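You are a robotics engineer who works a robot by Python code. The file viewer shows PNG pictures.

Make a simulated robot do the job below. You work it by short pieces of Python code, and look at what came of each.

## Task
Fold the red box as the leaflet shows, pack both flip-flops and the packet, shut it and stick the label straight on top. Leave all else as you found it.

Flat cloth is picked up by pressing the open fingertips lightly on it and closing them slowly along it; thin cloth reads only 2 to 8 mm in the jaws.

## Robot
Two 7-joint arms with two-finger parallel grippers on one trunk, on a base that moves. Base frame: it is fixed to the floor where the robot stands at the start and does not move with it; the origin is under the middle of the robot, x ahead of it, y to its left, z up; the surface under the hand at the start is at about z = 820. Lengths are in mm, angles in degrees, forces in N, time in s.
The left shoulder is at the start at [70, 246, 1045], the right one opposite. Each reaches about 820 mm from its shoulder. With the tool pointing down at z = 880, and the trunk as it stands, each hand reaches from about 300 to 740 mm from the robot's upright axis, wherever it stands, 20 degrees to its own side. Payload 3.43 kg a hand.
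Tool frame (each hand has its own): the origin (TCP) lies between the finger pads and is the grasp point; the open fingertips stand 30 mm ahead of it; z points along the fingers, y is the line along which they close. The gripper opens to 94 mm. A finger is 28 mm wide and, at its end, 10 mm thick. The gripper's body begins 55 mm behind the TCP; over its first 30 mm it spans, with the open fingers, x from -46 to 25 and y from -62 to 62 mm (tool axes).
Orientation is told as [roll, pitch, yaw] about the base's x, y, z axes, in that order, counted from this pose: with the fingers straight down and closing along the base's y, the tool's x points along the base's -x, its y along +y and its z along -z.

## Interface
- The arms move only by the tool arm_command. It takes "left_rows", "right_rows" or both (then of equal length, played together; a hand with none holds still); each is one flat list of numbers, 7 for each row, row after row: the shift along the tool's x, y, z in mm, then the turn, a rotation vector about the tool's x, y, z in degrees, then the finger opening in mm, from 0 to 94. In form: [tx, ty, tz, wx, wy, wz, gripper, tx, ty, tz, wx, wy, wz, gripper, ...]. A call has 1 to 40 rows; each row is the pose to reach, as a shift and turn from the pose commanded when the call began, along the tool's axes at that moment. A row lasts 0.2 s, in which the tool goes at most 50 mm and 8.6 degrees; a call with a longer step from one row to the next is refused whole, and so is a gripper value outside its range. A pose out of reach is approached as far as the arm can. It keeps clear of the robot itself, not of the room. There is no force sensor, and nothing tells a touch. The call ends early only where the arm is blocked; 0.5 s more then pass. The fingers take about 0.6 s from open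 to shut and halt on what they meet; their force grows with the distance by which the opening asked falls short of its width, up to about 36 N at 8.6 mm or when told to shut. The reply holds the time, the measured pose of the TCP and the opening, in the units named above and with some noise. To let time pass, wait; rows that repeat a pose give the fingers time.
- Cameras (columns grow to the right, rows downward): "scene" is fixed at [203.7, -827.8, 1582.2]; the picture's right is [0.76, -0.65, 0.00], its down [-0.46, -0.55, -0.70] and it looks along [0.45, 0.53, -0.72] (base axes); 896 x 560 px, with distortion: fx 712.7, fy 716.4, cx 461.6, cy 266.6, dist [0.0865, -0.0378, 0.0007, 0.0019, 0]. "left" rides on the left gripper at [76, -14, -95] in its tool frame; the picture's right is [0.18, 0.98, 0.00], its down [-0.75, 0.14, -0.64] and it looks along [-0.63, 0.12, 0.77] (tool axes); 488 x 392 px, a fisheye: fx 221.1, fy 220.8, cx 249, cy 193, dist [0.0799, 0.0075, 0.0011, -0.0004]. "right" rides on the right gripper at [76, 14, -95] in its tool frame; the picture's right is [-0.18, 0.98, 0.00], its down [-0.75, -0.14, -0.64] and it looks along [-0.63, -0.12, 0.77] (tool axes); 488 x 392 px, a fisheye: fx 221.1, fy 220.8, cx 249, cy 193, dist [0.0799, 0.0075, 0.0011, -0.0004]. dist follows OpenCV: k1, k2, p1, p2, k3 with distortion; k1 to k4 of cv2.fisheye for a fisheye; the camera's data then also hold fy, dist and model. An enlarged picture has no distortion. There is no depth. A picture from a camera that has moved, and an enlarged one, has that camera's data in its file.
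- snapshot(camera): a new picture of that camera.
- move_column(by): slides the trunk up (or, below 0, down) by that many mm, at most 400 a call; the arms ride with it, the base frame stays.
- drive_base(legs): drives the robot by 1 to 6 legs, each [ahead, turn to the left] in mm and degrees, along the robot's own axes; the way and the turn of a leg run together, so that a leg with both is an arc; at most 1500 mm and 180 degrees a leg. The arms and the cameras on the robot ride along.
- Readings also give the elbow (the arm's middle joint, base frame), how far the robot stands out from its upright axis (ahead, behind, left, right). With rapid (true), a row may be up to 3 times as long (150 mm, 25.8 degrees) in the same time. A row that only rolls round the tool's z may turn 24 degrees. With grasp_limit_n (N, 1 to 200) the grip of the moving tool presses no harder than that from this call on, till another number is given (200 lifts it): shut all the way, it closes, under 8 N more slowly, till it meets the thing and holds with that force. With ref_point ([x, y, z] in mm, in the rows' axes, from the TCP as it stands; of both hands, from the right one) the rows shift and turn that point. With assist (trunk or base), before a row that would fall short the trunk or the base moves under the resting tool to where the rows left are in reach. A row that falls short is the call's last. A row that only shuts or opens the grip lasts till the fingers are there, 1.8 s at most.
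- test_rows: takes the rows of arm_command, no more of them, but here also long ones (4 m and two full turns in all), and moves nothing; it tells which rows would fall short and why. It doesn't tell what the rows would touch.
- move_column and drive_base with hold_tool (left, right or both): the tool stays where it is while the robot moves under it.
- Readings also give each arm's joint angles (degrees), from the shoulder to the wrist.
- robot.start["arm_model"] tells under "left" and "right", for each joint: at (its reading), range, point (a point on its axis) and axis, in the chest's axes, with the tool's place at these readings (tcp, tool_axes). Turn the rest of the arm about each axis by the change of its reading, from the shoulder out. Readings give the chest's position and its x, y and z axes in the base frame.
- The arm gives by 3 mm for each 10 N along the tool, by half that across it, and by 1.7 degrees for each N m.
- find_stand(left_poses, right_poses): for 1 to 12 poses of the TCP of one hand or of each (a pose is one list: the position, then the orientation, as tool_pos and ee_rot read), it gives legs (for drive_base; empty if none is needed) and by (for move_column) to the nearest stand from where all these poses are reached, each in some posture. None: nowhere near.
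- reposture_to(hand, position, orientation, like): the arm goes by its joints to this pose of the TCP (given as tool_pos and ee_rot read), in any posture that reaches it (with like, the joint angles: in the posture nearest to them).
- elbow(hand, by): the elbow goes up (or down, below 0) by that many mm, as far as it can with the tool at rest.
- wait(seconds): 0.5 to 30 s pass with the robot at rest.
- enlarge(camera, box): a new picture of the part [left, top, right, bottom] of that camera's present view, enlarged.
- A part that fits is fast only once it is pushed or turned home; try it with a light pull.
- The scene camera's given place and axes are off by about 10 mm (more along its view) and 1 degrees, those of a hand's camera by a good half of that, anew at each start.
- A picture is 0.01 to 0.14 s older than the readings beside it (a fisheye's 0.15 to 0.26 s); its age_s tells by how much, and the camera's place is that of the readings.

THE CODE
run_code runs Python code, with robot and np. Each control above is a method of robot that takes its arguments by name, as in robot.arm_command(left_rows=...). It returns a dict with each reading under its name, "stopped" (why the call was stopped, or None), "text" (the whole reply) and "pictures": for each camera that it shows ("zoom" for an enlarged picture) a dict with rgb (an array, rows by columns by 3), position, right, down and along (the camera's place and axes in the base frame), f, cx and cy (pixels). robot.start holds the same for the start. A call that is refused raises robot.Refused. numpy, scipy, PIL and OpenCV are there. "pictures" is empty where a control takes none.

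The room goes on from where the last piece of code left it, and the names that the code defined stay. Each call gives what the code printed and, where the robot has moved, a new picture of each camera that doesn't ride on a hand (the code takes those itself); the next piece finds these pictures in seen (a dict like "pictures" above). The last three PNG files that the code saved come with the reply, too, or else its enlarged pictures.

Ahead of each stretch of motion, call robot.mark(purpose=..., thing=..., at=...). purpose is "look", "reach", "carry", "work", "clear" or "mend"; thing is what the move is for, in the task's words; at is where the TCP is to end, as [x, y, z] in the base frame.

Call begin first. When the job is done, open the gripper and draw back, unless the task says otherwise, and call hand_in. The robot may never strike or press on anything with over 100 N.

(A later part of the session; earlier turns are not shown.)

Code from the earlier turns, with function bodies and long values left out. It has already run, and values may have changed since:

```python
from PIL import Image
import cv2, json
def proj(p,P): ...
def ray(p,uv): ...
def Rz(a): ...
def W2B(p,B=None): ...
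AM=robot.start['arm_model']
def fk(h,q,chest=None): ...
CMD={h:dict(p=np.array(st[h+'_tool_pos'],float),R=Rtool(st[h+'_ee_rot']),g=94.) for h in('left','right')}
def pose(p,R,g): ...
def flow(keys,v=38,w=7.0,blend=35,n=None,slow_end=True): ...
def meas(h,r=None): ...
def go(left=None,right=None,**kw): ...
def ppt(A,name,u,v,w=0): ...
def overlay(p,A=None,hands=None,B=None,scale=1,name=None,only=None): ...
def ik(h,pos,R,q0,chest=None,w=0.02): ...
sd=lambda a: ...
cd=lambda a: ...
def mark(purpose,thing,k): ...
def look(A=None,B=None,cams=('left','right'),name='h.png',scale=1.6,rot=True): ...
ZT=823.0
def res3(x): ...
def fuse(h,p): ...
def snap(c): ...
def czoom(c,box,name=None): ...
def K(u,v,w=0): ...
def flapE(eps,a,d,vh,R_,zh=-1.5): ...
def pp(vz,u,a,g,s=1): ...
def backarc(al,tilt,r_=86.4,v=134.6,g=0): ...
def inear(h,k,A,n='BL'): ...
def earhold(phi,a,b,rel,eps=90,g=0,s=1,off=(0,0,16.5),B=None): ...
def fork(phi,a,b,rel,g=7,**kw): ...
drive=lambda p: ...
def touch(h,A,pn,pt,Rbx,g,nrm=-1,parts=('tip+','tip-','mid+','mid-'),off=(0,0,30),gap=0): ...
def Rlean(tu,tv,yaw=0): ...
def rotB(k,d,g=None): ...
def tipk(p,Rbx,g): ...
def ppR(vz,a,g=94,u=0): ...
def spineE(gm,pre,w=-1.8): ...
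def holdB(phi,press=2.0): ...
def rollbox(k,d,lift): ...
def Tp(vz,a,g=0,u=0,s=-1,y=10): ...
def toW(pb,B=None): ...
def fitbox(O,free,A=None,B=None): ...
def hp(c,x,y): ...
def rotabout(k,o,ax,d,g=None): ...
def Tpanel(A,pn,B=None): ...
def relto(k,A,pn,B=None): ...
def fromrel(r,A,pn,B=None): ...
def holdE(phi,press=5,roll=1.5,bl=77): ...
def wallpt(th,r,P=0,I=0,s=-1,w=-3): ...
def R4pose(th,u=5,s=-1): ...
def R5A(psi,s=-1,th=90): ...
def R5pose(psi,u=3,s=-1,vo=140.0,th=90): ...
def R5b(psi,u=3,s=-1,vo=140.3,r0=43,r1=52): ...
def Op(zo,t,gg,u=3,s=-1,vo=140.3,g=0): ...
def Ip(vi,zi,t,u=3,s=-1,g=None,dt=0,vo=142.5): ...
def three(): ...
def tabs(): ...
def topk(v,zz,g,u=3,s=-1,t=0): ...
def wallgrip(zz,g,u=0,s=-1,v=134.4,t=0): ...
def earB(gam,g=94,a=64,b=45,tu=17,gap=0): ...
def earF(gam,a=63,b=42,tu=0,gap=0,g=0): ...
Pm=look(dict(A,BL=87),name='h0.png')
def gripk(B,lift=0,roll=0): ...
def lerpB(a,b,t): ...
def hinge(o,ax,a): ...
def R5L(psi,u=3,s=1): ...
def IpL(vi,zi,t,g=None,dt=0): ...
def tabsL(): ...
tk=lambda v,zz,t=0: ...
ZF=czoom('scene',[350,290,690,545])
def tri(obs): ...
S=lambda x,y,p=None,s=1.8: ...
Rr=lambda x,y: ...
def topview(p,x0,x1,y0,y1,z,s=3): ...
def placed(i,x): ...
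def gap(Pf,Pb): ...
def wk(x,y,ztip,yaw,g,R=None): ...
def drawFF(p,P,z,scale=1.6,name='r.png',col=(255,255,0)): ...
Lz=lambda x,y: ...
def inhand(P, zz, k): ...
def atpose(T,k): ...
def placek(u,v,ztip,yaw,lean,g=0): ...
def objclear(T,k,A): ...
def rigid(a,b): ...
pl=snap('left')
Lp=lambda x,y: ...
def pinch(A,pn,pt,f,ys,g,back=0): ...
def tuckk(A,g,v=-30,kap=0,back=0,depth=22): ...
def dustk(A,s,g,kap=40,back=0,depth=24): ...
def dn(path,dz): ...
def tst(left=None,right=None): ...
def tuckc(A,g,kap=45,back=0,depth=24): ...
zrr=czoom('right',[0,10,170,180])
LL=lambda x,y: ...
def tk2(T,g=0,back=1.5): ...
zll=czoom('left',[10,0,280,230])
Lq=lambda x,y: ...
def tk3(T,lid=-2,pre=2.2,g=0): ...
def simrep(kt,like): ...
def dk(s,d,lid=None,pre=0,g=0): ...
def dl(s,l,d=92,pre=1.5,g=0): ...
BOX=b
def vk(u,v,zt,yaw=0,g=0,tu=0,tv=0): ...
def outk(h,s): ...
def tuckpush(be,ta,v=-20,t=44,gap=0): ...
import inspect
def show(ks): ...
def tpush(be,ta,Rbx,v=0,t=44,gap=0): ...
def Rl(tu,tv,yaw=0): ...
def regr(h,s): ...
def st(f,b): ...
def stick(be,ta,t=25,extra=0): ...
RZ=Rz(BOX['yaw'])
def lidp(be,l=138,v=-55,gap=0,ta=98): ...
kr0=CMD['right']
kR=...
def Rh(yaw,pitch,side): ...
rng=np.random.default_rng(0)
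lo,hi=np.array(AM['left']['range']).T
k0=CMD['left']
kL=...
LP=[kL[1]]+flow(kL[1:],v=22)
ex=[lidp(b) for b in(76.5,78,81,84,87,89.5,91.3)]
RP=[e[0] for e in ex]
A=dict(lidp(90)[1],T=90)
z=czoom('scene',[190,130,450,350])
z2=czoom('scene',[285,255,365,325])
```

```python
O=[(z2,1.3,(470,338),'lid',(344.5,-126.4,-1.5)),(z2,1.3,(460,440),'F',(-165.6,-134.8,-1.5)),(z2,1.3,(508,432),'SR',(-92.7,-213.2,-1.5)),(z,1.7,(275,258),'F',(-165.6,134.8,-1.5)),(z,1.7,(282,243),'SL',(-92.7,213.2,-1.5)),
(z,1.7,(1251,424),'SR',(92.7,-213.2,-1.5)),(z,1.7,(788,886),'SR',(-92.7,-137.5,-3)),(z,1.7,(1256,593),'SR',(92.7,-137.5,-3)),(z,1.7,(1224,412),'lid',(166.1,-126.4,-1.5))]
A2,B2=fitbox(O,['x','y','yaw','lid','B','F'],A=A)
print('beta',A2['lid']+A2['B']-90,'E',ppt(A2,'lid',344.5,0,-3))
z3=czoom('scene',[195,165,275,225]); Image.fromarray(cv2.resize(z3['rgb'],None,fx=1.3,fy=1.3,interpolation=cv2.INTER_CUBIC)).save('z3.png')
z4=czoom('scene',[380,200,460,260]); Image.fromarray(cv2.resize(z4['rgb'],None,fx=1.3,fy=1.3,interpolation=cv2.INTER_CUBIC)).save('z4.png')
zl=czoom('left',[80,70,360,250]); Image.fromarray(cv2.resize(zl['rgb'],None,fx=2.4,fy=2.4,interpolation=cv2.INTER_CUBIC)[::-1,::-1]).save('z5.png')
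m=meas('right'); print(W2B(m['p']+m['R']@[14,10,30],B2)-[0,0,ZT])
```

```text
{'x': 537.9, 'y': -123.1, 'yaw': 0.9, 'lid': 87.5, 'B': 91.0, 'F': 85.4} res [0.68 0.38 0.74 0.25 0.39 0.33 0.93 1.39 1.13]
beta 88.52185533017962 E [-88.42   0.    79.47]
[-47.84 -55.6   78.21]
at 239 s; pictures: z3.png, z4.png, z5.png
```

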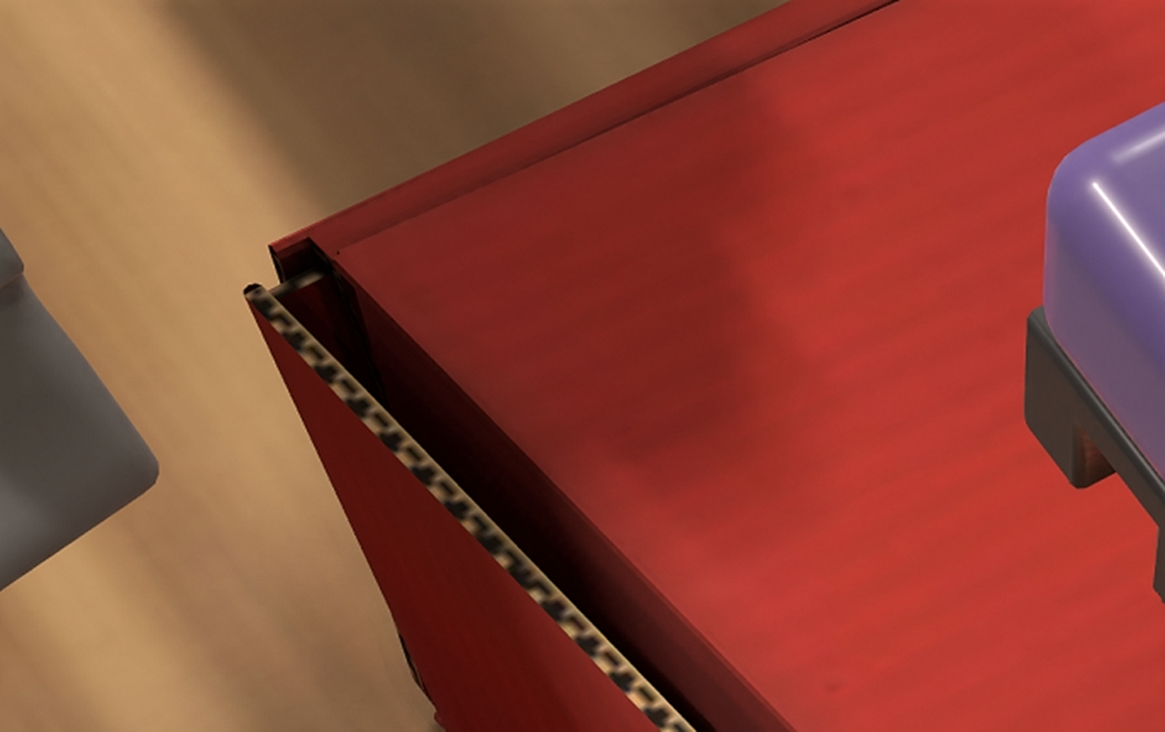

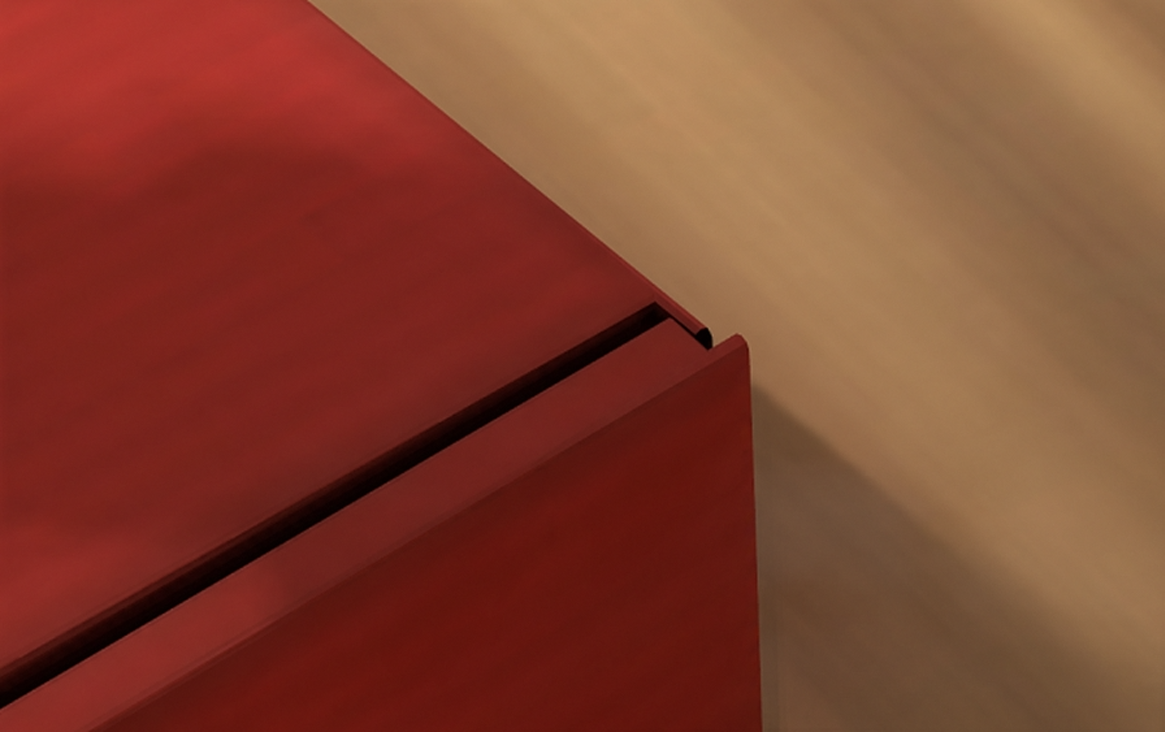

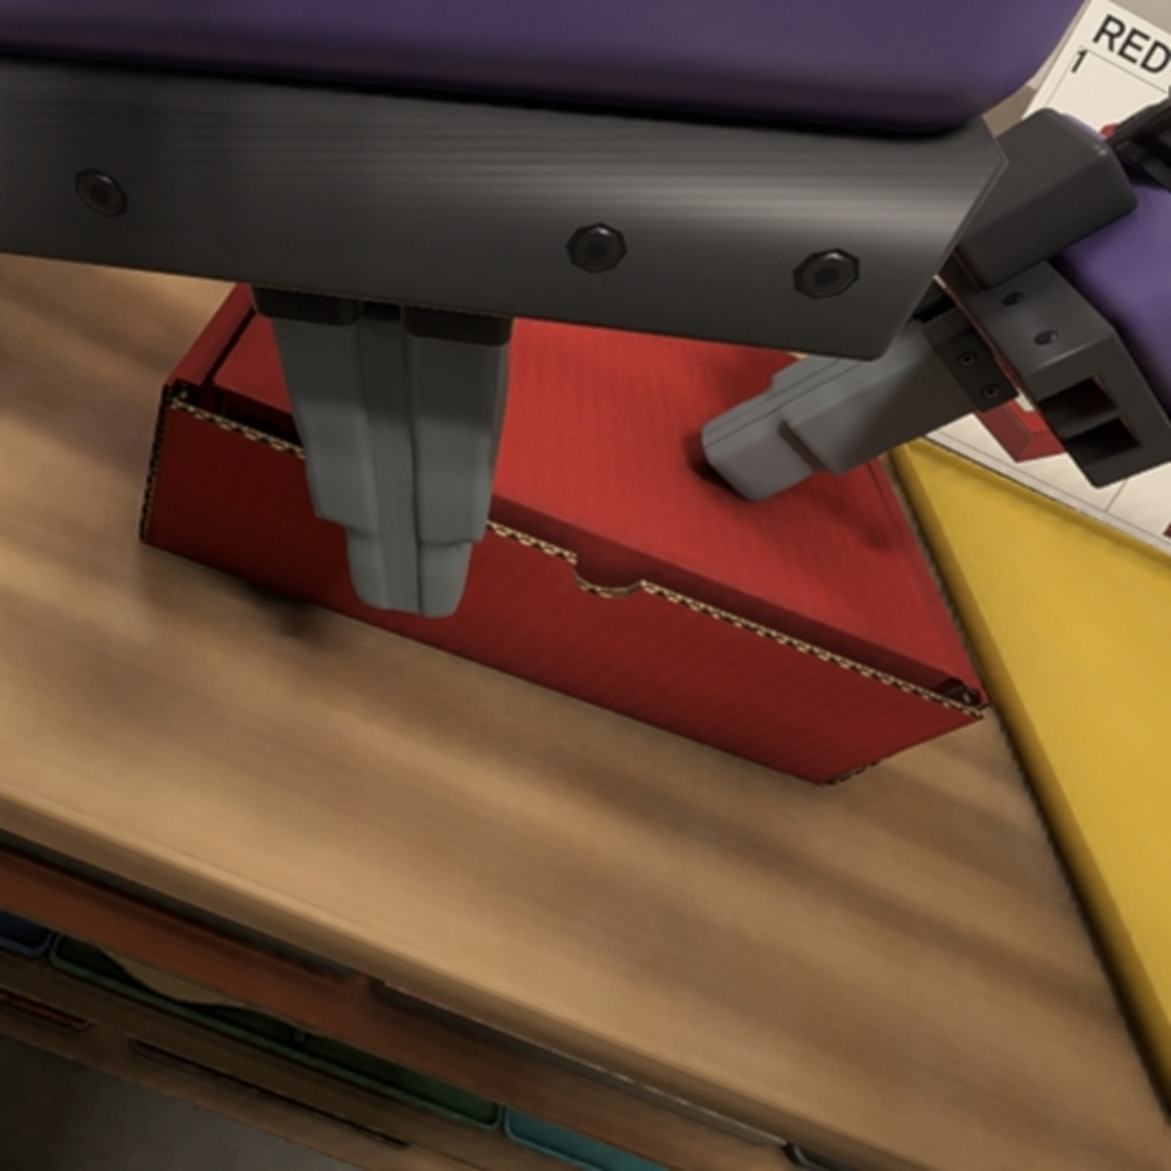

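```python
BOX['c']=B2['c'].copy(); BOX['yaw']=B2['yaw']; A=dict(A2); RZ=Rz(BOX['yaw'])
k0=CMD['right']; k1=pose(k0['p']+[0,0,-4],k0['R'],0)
mark('work','red box lid',k1)
r=go(right=[k1,k1])
z2=czoom('scene',[285,255,365,325]); Image.fromarray(cv2.resize(z2['rgb'],None,fx=1.3,fy=1.3,interpolation=cv2.INTER_CUBIC)).save('z2.png')
```

```text
t 239.7 stopped: None chest [-3.3, 0.7, 1244.9]
  left pos [381.2 -49.3 962.2] err(box axes) [-1.89 -1.43 -0.08] rot err [-0.09 -0.3   0.01] g 0.1 q [ 75  26  85 117 -97 -78 117]
  right pos [ 500.5 -177.4  934.1] err(box axes) [-0.02 -0.07 10.32] rot err [ 0.   -0.37  0.05] g 0.0 q [ 125  -11   -9   98 -135   50   30]
at 241 s; pictures: scene, z2.png
```

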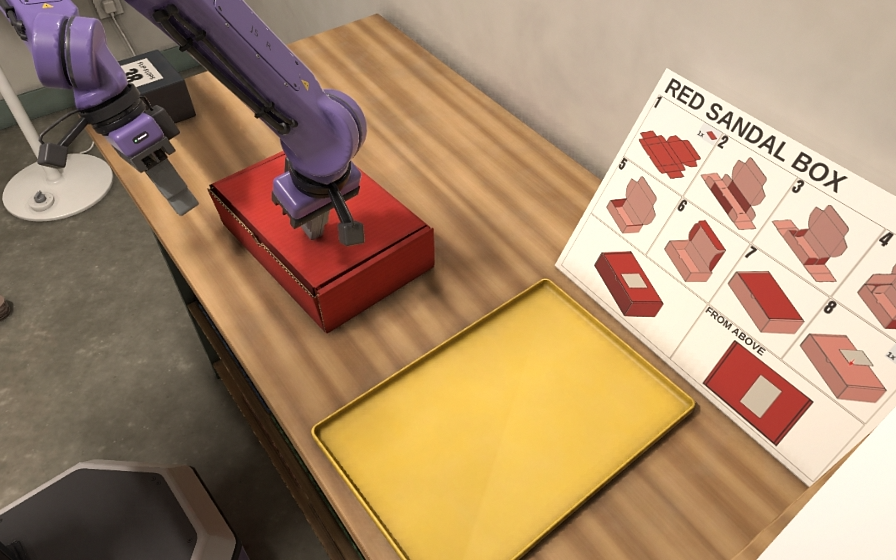

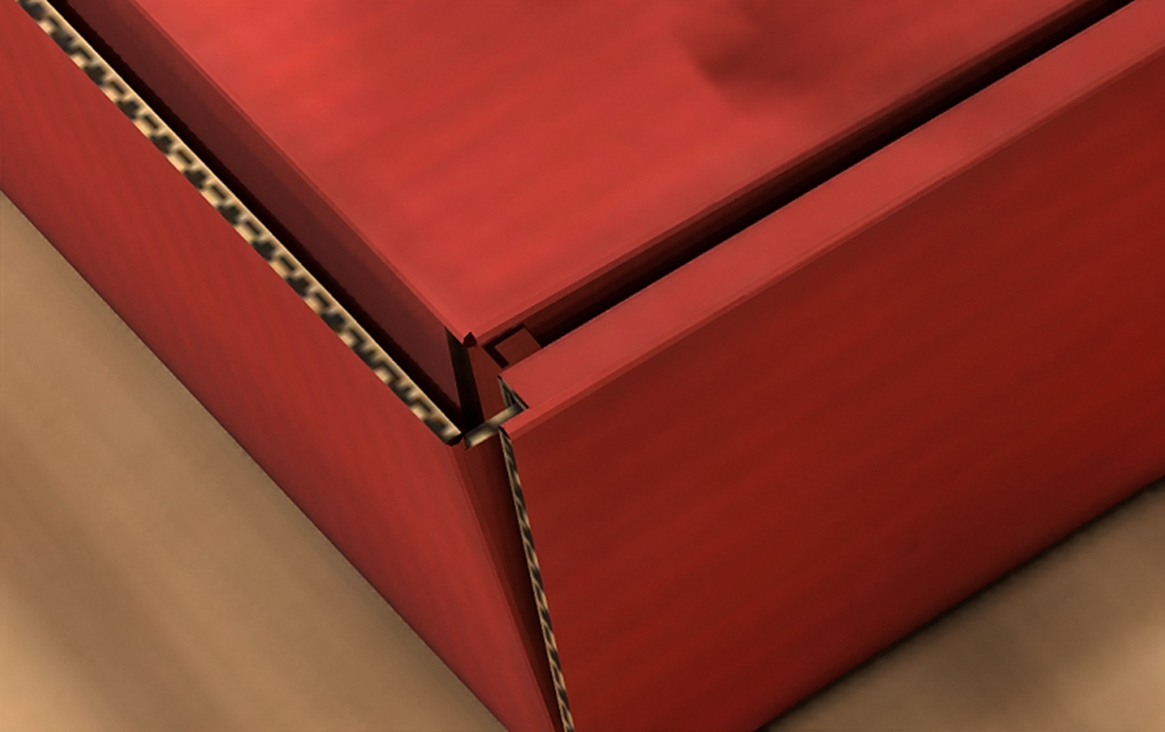

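```python
zz=czoom('scene',[170,30,470,330]); Bold={'c':np.array([536.01,-125.24]),'yaw':2.17}
def bp(uv,h): 
    d=ray(zz,((uv[0]+.5)/1.8-.5,(uv[1]+.5)/1.8-.5)); p=zz['position']; P=p+d*((ZT+h-p[2])/d[2]); return np.round(W2B(P,Bold)-[0,0,ZT],1)
for h in(11,14):
    print(h,'#2',[bp(q,h)[:2].tolist() for q in[(540,635),(560,612),(620,575),(660,560),(700,568),(745,590),(778,620)]])
    print(h,'#1',[bp(q,h)[:2].tolist() for q in[(730,555),(745,522),(775,508),(810,505),(845,517),(862,540)]])
print('floor corner',bp((816,497),0))
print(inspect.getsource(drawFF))
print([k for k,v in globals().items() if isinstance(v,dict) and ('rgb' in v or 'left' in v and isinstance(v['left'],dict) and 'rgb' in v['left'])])
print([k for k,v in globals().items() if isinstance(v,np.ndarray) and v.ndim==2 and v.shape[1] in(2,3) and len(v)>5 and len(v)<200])
```

```text
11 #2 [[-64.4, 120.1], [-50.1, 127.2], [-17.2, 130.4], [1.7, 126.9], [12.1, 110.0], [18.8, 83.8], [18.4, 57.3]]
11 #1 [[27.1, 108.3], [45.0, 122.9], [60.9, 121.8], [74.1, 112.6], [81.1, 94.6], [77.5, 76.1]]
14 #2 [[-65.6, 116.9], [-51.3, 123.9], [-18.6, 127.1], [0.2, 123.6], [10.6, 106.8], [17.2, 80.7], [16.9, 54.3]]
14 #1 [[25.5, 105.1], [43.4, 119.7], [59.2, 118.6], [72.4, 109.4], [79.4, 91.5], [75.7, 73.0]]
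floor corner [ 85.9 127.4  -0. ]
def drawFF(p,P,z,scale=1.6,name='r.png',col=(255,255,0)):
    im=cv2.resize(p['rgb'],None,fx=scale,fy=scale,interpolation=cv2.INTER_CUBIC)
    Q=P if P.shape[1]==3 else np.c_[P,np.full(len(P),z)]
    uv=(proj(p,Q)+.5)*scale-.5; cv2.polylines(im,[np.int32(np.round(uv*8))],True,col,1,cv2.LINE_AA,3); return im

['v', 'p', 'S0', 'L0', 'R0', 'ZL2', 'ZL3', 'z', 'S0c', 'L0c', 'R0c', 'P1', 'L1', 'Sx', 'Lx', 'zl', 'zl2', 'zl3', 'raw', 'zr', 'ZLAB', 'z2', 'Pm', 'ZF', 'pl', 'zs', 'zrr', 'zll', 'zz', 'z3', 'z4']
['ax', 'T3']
at 245 s; pictures: 715_zoom.png
```

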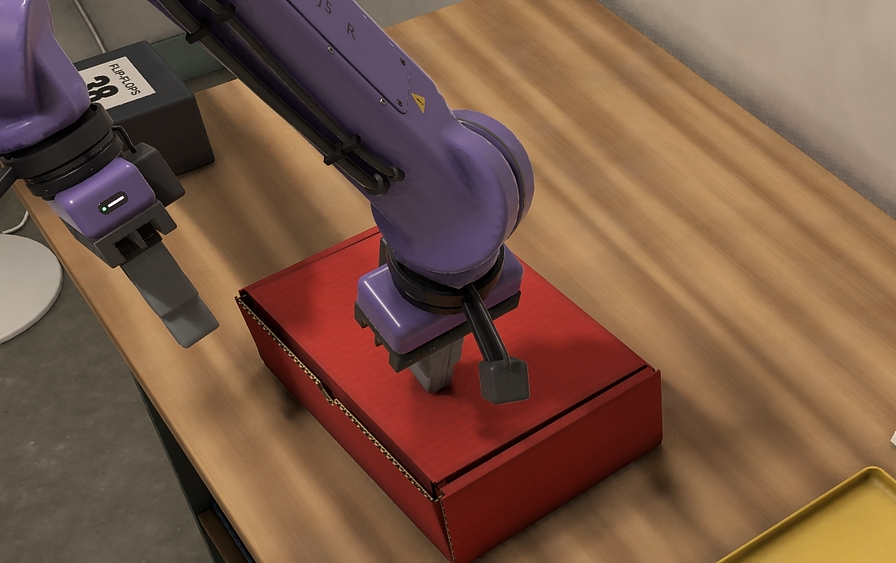

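```python
z2=czoom('scene',[285,255,365,325]); Image.fromarray(cv2.resize(z2['rgb'],None,fx=1.3,fy=1.3,interpolation=cv2.INTER_CUBIC)).save('z2.png')
s=robot.snapshot(camera='right'); print(s['text'][:1500])
for n in('ZF','Pm','pl','zs','zrr','zll'):
    v_=globals()[n]; print(n, list(v_.keys()) if 'rgb' not in v_ else (v_['rgb'].shape, v_['position']))
```

```text
taken
ZF ((563, 896, 3), array([ 210.72, -818.33, 1570.76]))
Pm ['left', 'right']
pl ((392, 488, 3), array([ 444.66,   85.13, 1079.24]))
zs ((563, 896, 3), array([ 210.72, -818.33, 1570.76]))
zrr ((488, 488, 3), array([ 448.11, -272.03, 1164.16]))
zll ((488, 488, 3), array([ 445.74,   84.23, 1279.49]))
at 251 s; pictures: z2.png
```

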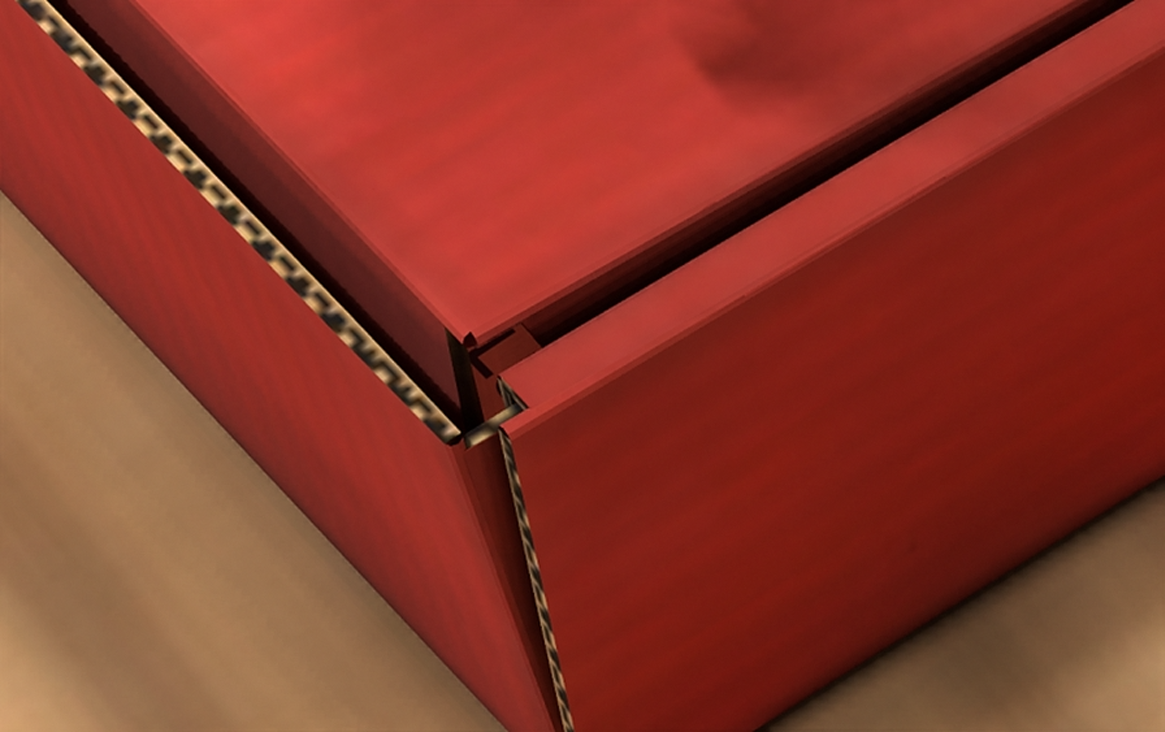

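```python
k0=CMD['right']; RP=[pose(k0['p']+[0,0,d],k0['R'],0) for d in(6,10,13,17,22)]
mark('clear','red box lid',RP[-1])
r=go(right=RP)
z=czoom('scene',[190,130,450,350]); overlay(z,A,scale=1.7,name='z1.png',only=('lid','F','SR'))
z2=czoom('scene',[285,255,365,325]); Image.fromarray(cv2.resize(z2['rgb'],None,fx=1.3,fy=1.3,interpolation=cv2.INTER_CUBIC)).save('z2.png')
P1=look(None)
```

```text
t 252.6 stopped: None chest [-0.6, 1.1, 1243.7]
  left pos [383.6 -49.5 961.5] err(box axes) [ 0.5  -1.67 -0.78] rot err [0.1  0.   0.04] g 0.1 q [ 75  26  85 117 -97 -79 117]
  right pos [ 501.7 -178.5  945.9] err(box axes) [ 1.16 -1.18  0.12] rot err [0.1  0.09 0.14] g 0.0 q [ 128  -11   -9   99 -136   51   31]
at 253 s; pictures: scene, z1.png, z2.png, h.png
```

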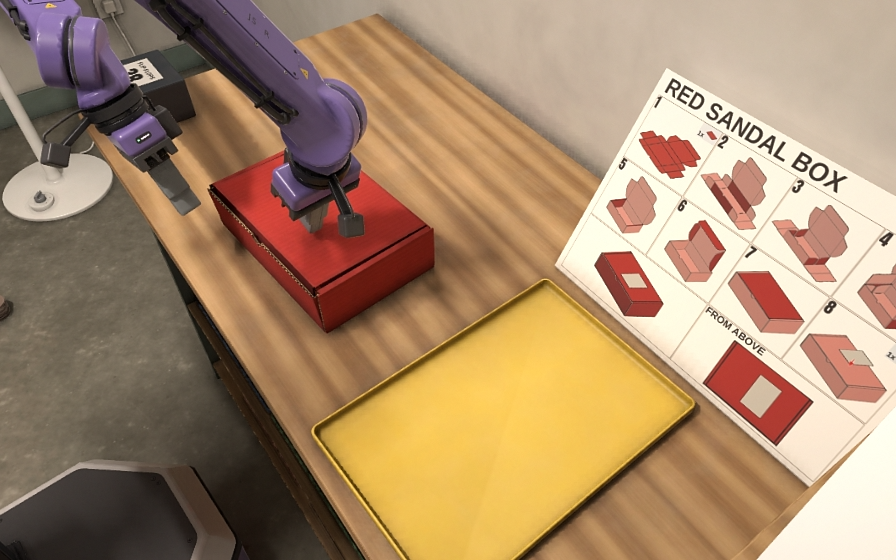

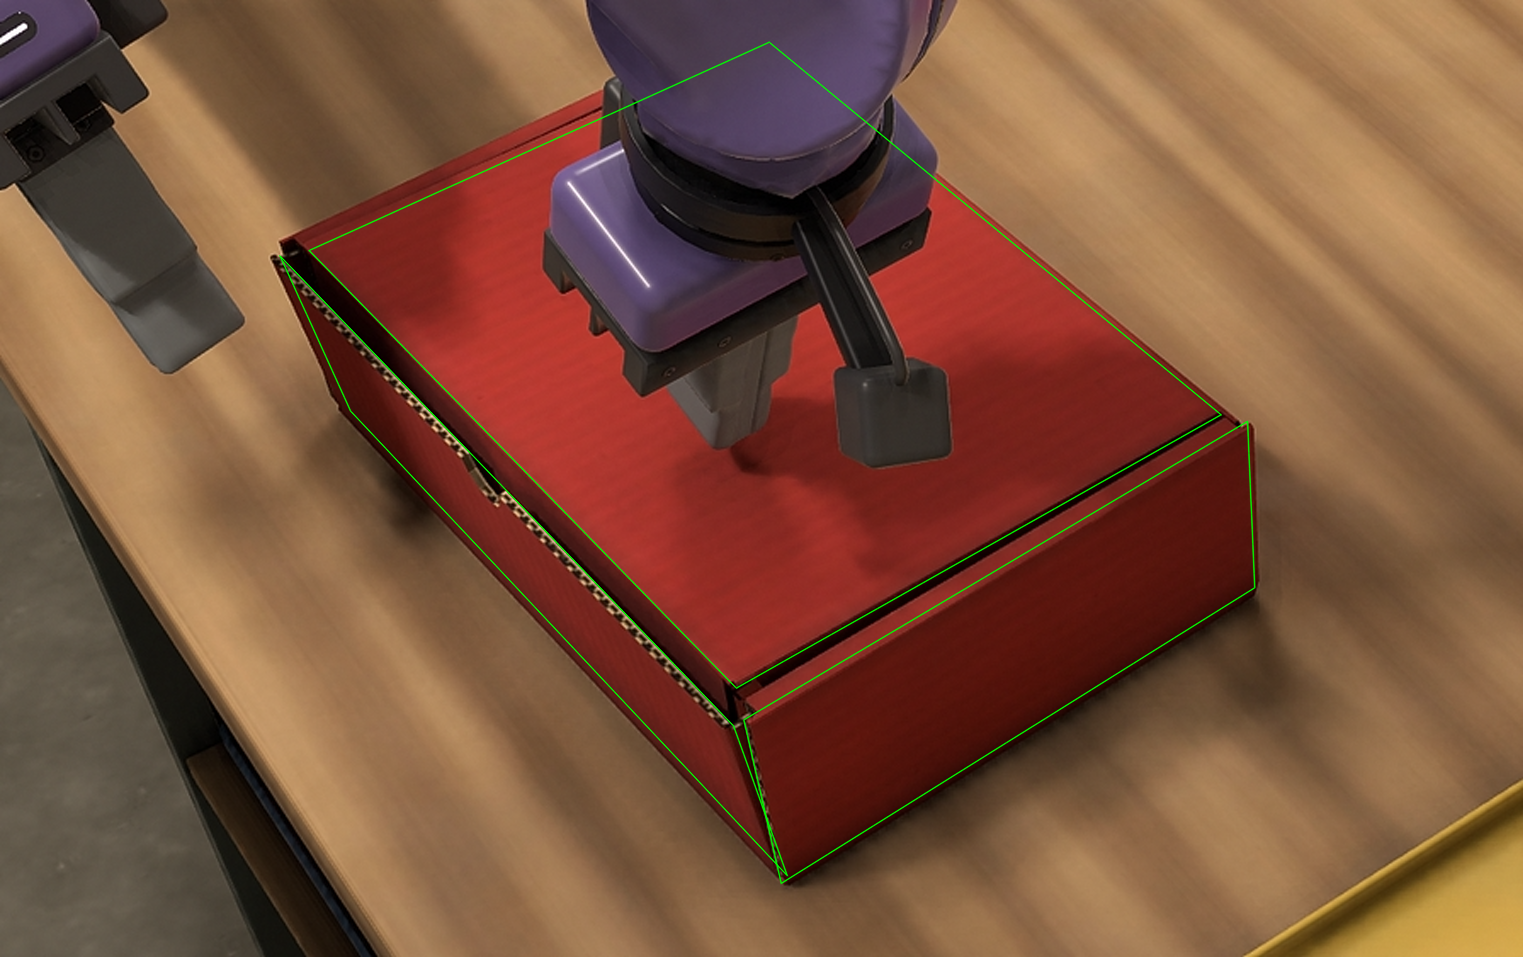

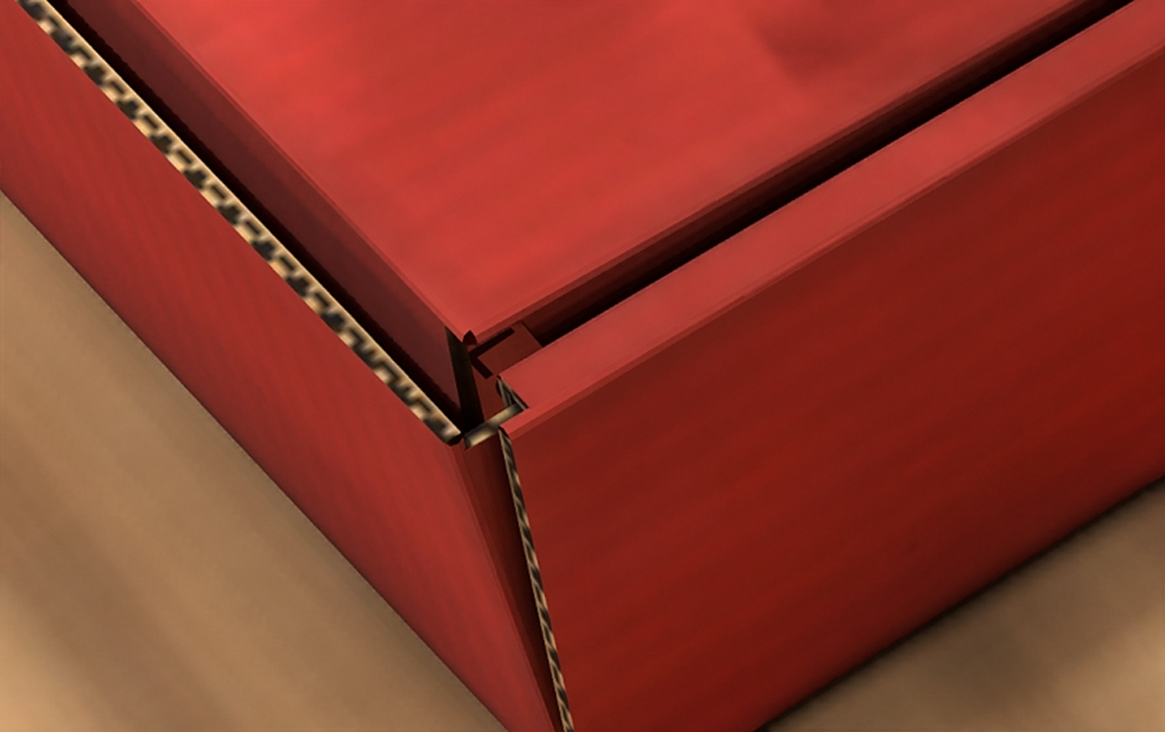

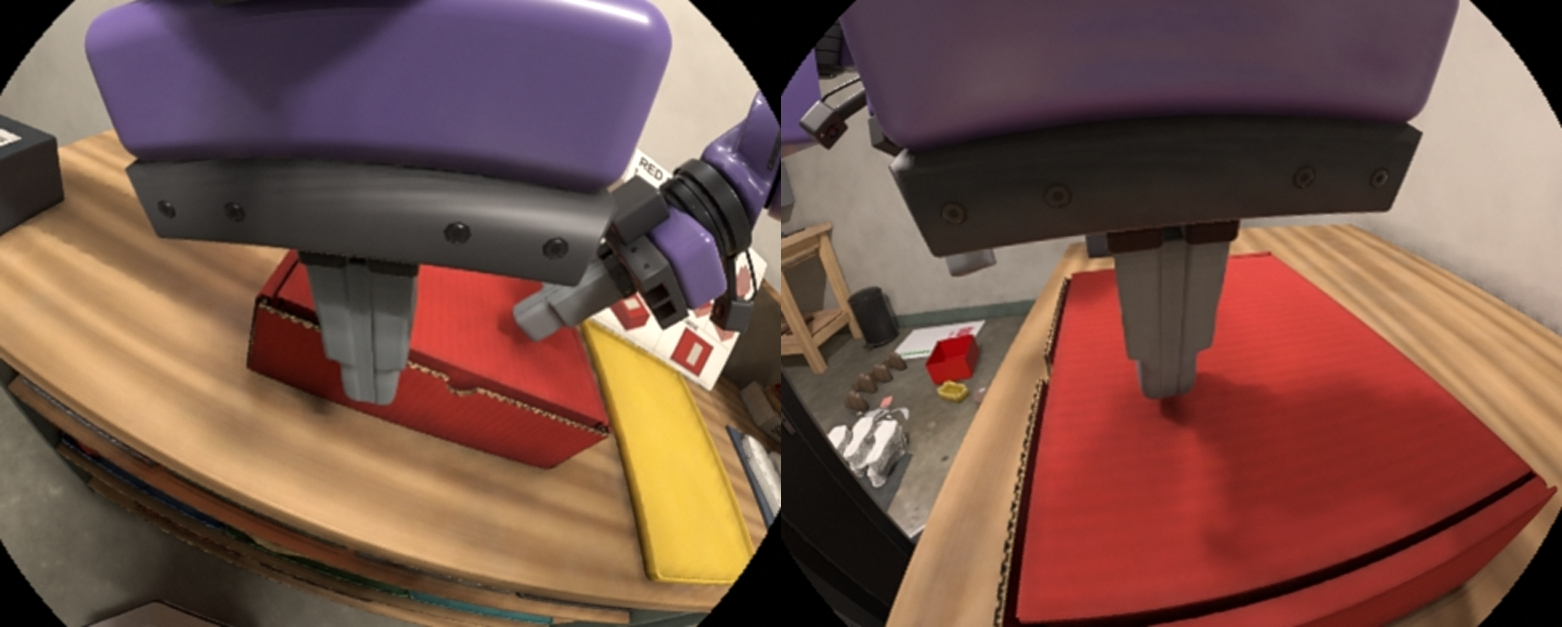

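```python
Image.fromarray(cv2.resize(ZF['rgb'],None,fx=1.7,fy=1.7,interpolation=cv2.INTER_CUBIC)).save('a.png')
Image.fromarray(np.hstack([cv2.resize(p_['rgb'],None,fx=1.7,fy=1.7,interpolation=cv2.INTER_CUBIC)[::-1,::-1] for p_ in(zll,zrr)])).save('b.png')
Image.fromarray(np.hstack([cv2.resize(p_['rgb'],None,fx=1.3,fy=1.3,interpolation=cv2.INTER_CUBIC)[::-1,::-1] for p_ in(Pm['left'],Pm['right'],pl)])).save('c.png')
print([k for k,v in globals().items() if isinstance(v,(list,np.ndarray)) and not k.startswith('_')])
```

```text
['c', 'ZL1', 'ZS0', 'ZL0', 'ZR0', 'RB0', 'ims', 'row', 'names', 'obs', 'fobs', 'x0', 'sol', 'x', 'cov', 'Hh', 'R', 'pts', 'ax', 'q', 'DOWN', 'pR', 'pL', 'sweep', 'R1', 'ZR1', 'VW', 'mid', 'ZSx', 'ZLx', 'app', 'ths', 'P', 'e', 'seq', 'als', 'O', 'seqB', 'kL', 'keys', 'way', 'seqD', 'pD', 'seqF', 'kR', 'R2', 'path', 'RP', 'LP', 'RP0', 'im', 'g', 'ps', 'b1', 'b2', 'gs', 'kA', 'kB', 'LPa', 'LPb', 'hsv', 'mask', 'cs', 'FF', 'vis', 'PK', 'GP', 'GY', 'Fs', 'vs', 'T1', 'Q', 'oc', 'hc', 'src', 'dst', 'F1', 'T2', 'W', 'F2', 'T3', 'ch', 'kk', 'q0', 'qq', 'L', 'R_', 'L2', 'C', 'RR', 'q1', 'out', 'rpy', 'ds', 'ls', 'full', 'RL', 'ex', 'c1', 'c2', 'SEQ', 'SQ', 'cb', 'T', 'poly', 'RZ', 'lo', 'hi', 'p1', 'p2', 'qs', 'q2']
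at 253 s; pictures: a.png, b.png, c.png
```

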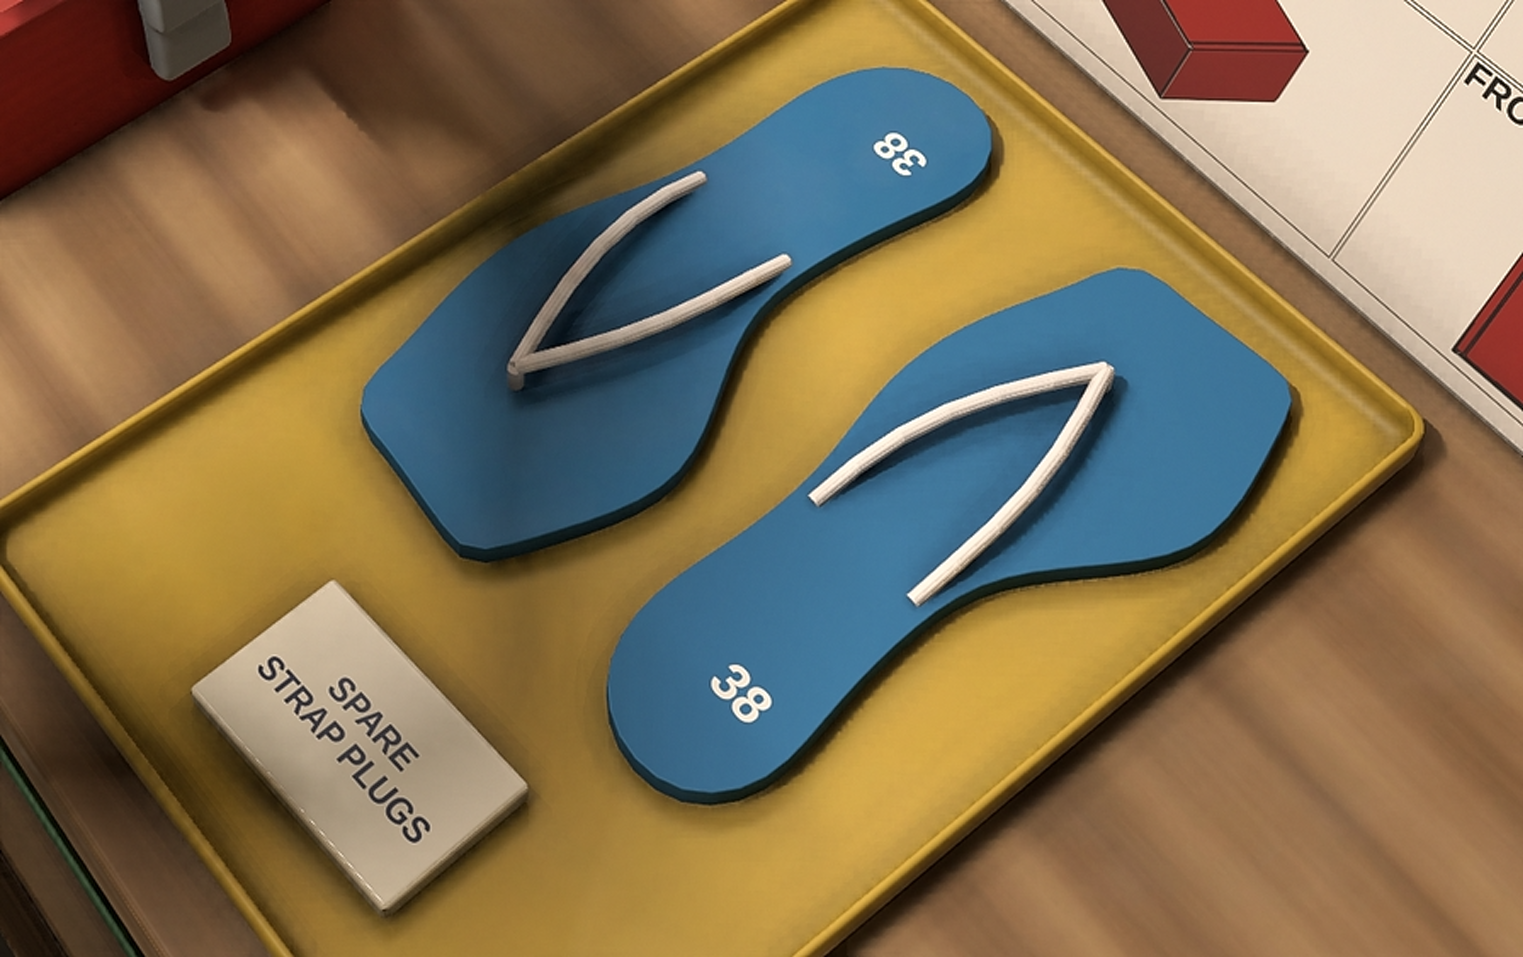

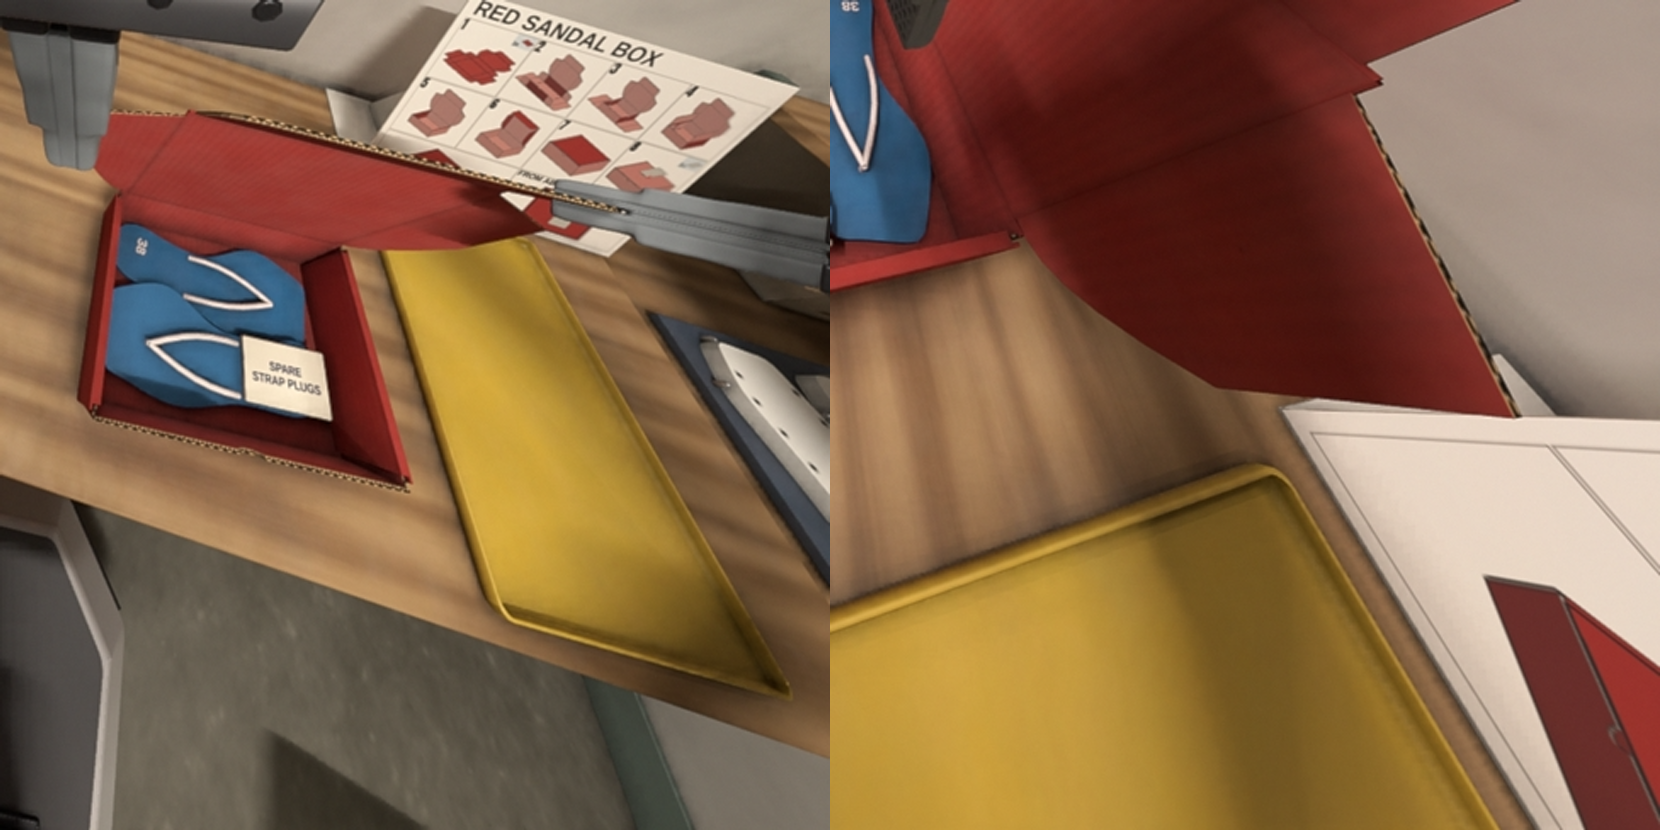

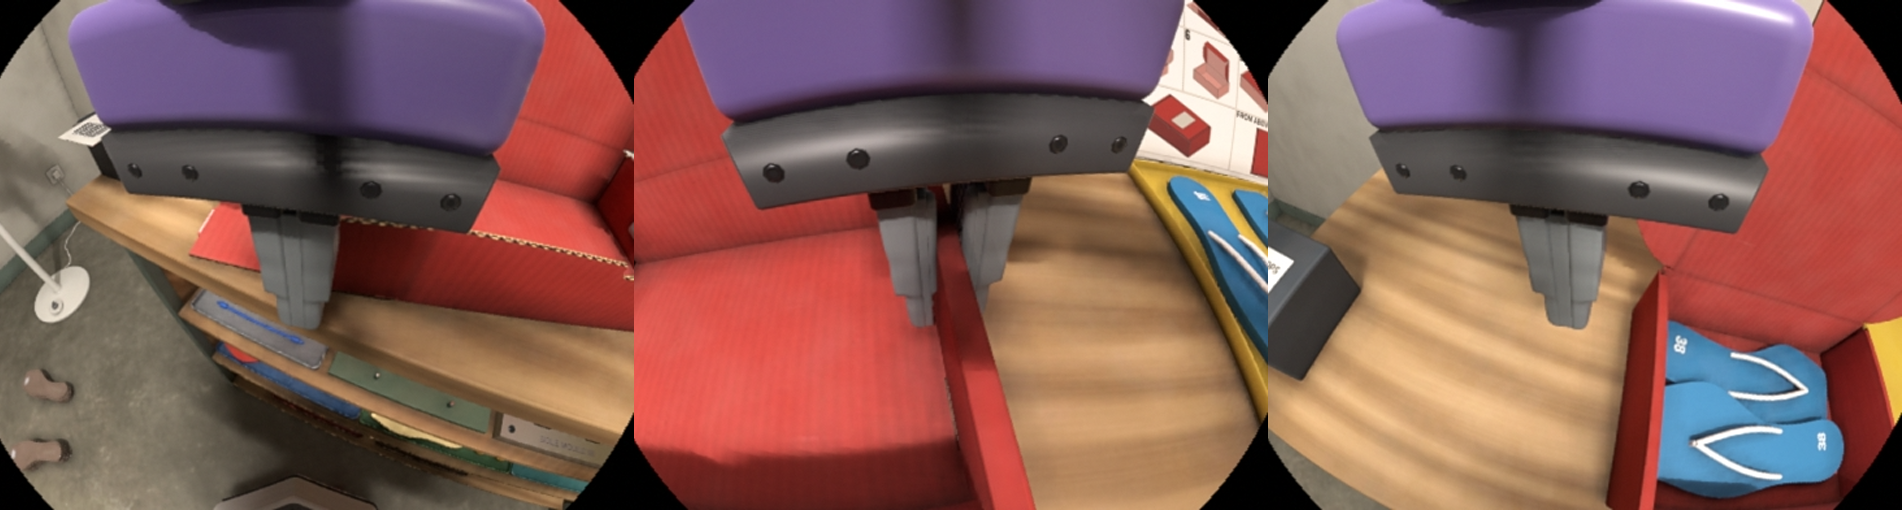

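```python
c=ZF['rgb']; Image.fromarray(cv2.resize(c[290:345,250:340],None,fx=12,fy=12,interpolation=cv2.INTER_CUBIC)).save('a.png')
def bpz(p,uv,zw,s=1): 
    d=ray(p,((uv[0]+.5)/s-.5,(uv[1]+.5)/s-.5)); o=p['position']; return o+d*((zw-o[2])/d[2])
P0=bpz(ZF,(490,548),834,1.7); print(P0, (proj(ZF,P0[None])-proj(ZF,(P0-[0,0,10])[None]))*12)
for n in('F1','F2','T1','T2','T3','FF','PK'):
    v_=globals()[n]
    try: print(n,np.shape(v_),np.round(np.min(v_,0),1),np.round(np.max(v_,0),1))
    except Exception as e: print(n,[np.shape(x) for x in v_])
Image.fromarray(cv2.resize(zll['rgb'][200:390,230:460],None,fx=6,fy=6,interpolation=cv2.INTER_CUBIC)[::-1,::-1]).save('b.png')
Image.fromarray(cv2.resize(zrr['rgb'][300:488,360:488],None,fx=5,fy=5,interpolation=cv2.INTER_CUBIC)[::-1,::-1]).save('c.png')
```

```text
[ 471.2  -485.72  834.  ] [[  -3.41 -117.79]]
F1 (1704, 2) [ -11.8 -124.1] [ 87.2 122.6]
F2 (1711, 3) [ -79.2 -121.6    5.5] [ 22.4 123.5  22.6]
T1 (852, 3) [-89.9 -65.7  21.1] [153.8  37.4  31.4]
T2 (856, 3) [-153.7  -62.5   21.6] [91.1 39.7 32.1]
T3 (160, 3) [-45.  -28.6  24.9] [42.7 24.1 33.5]
FF [(1704, 2), (1711, 2)]
PK (4, 3) [ 376.5 -551.4  831.7] [ 431.8 -462.8  831.7]
at 253 s; pictures: a.png, b.png, c.png
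```

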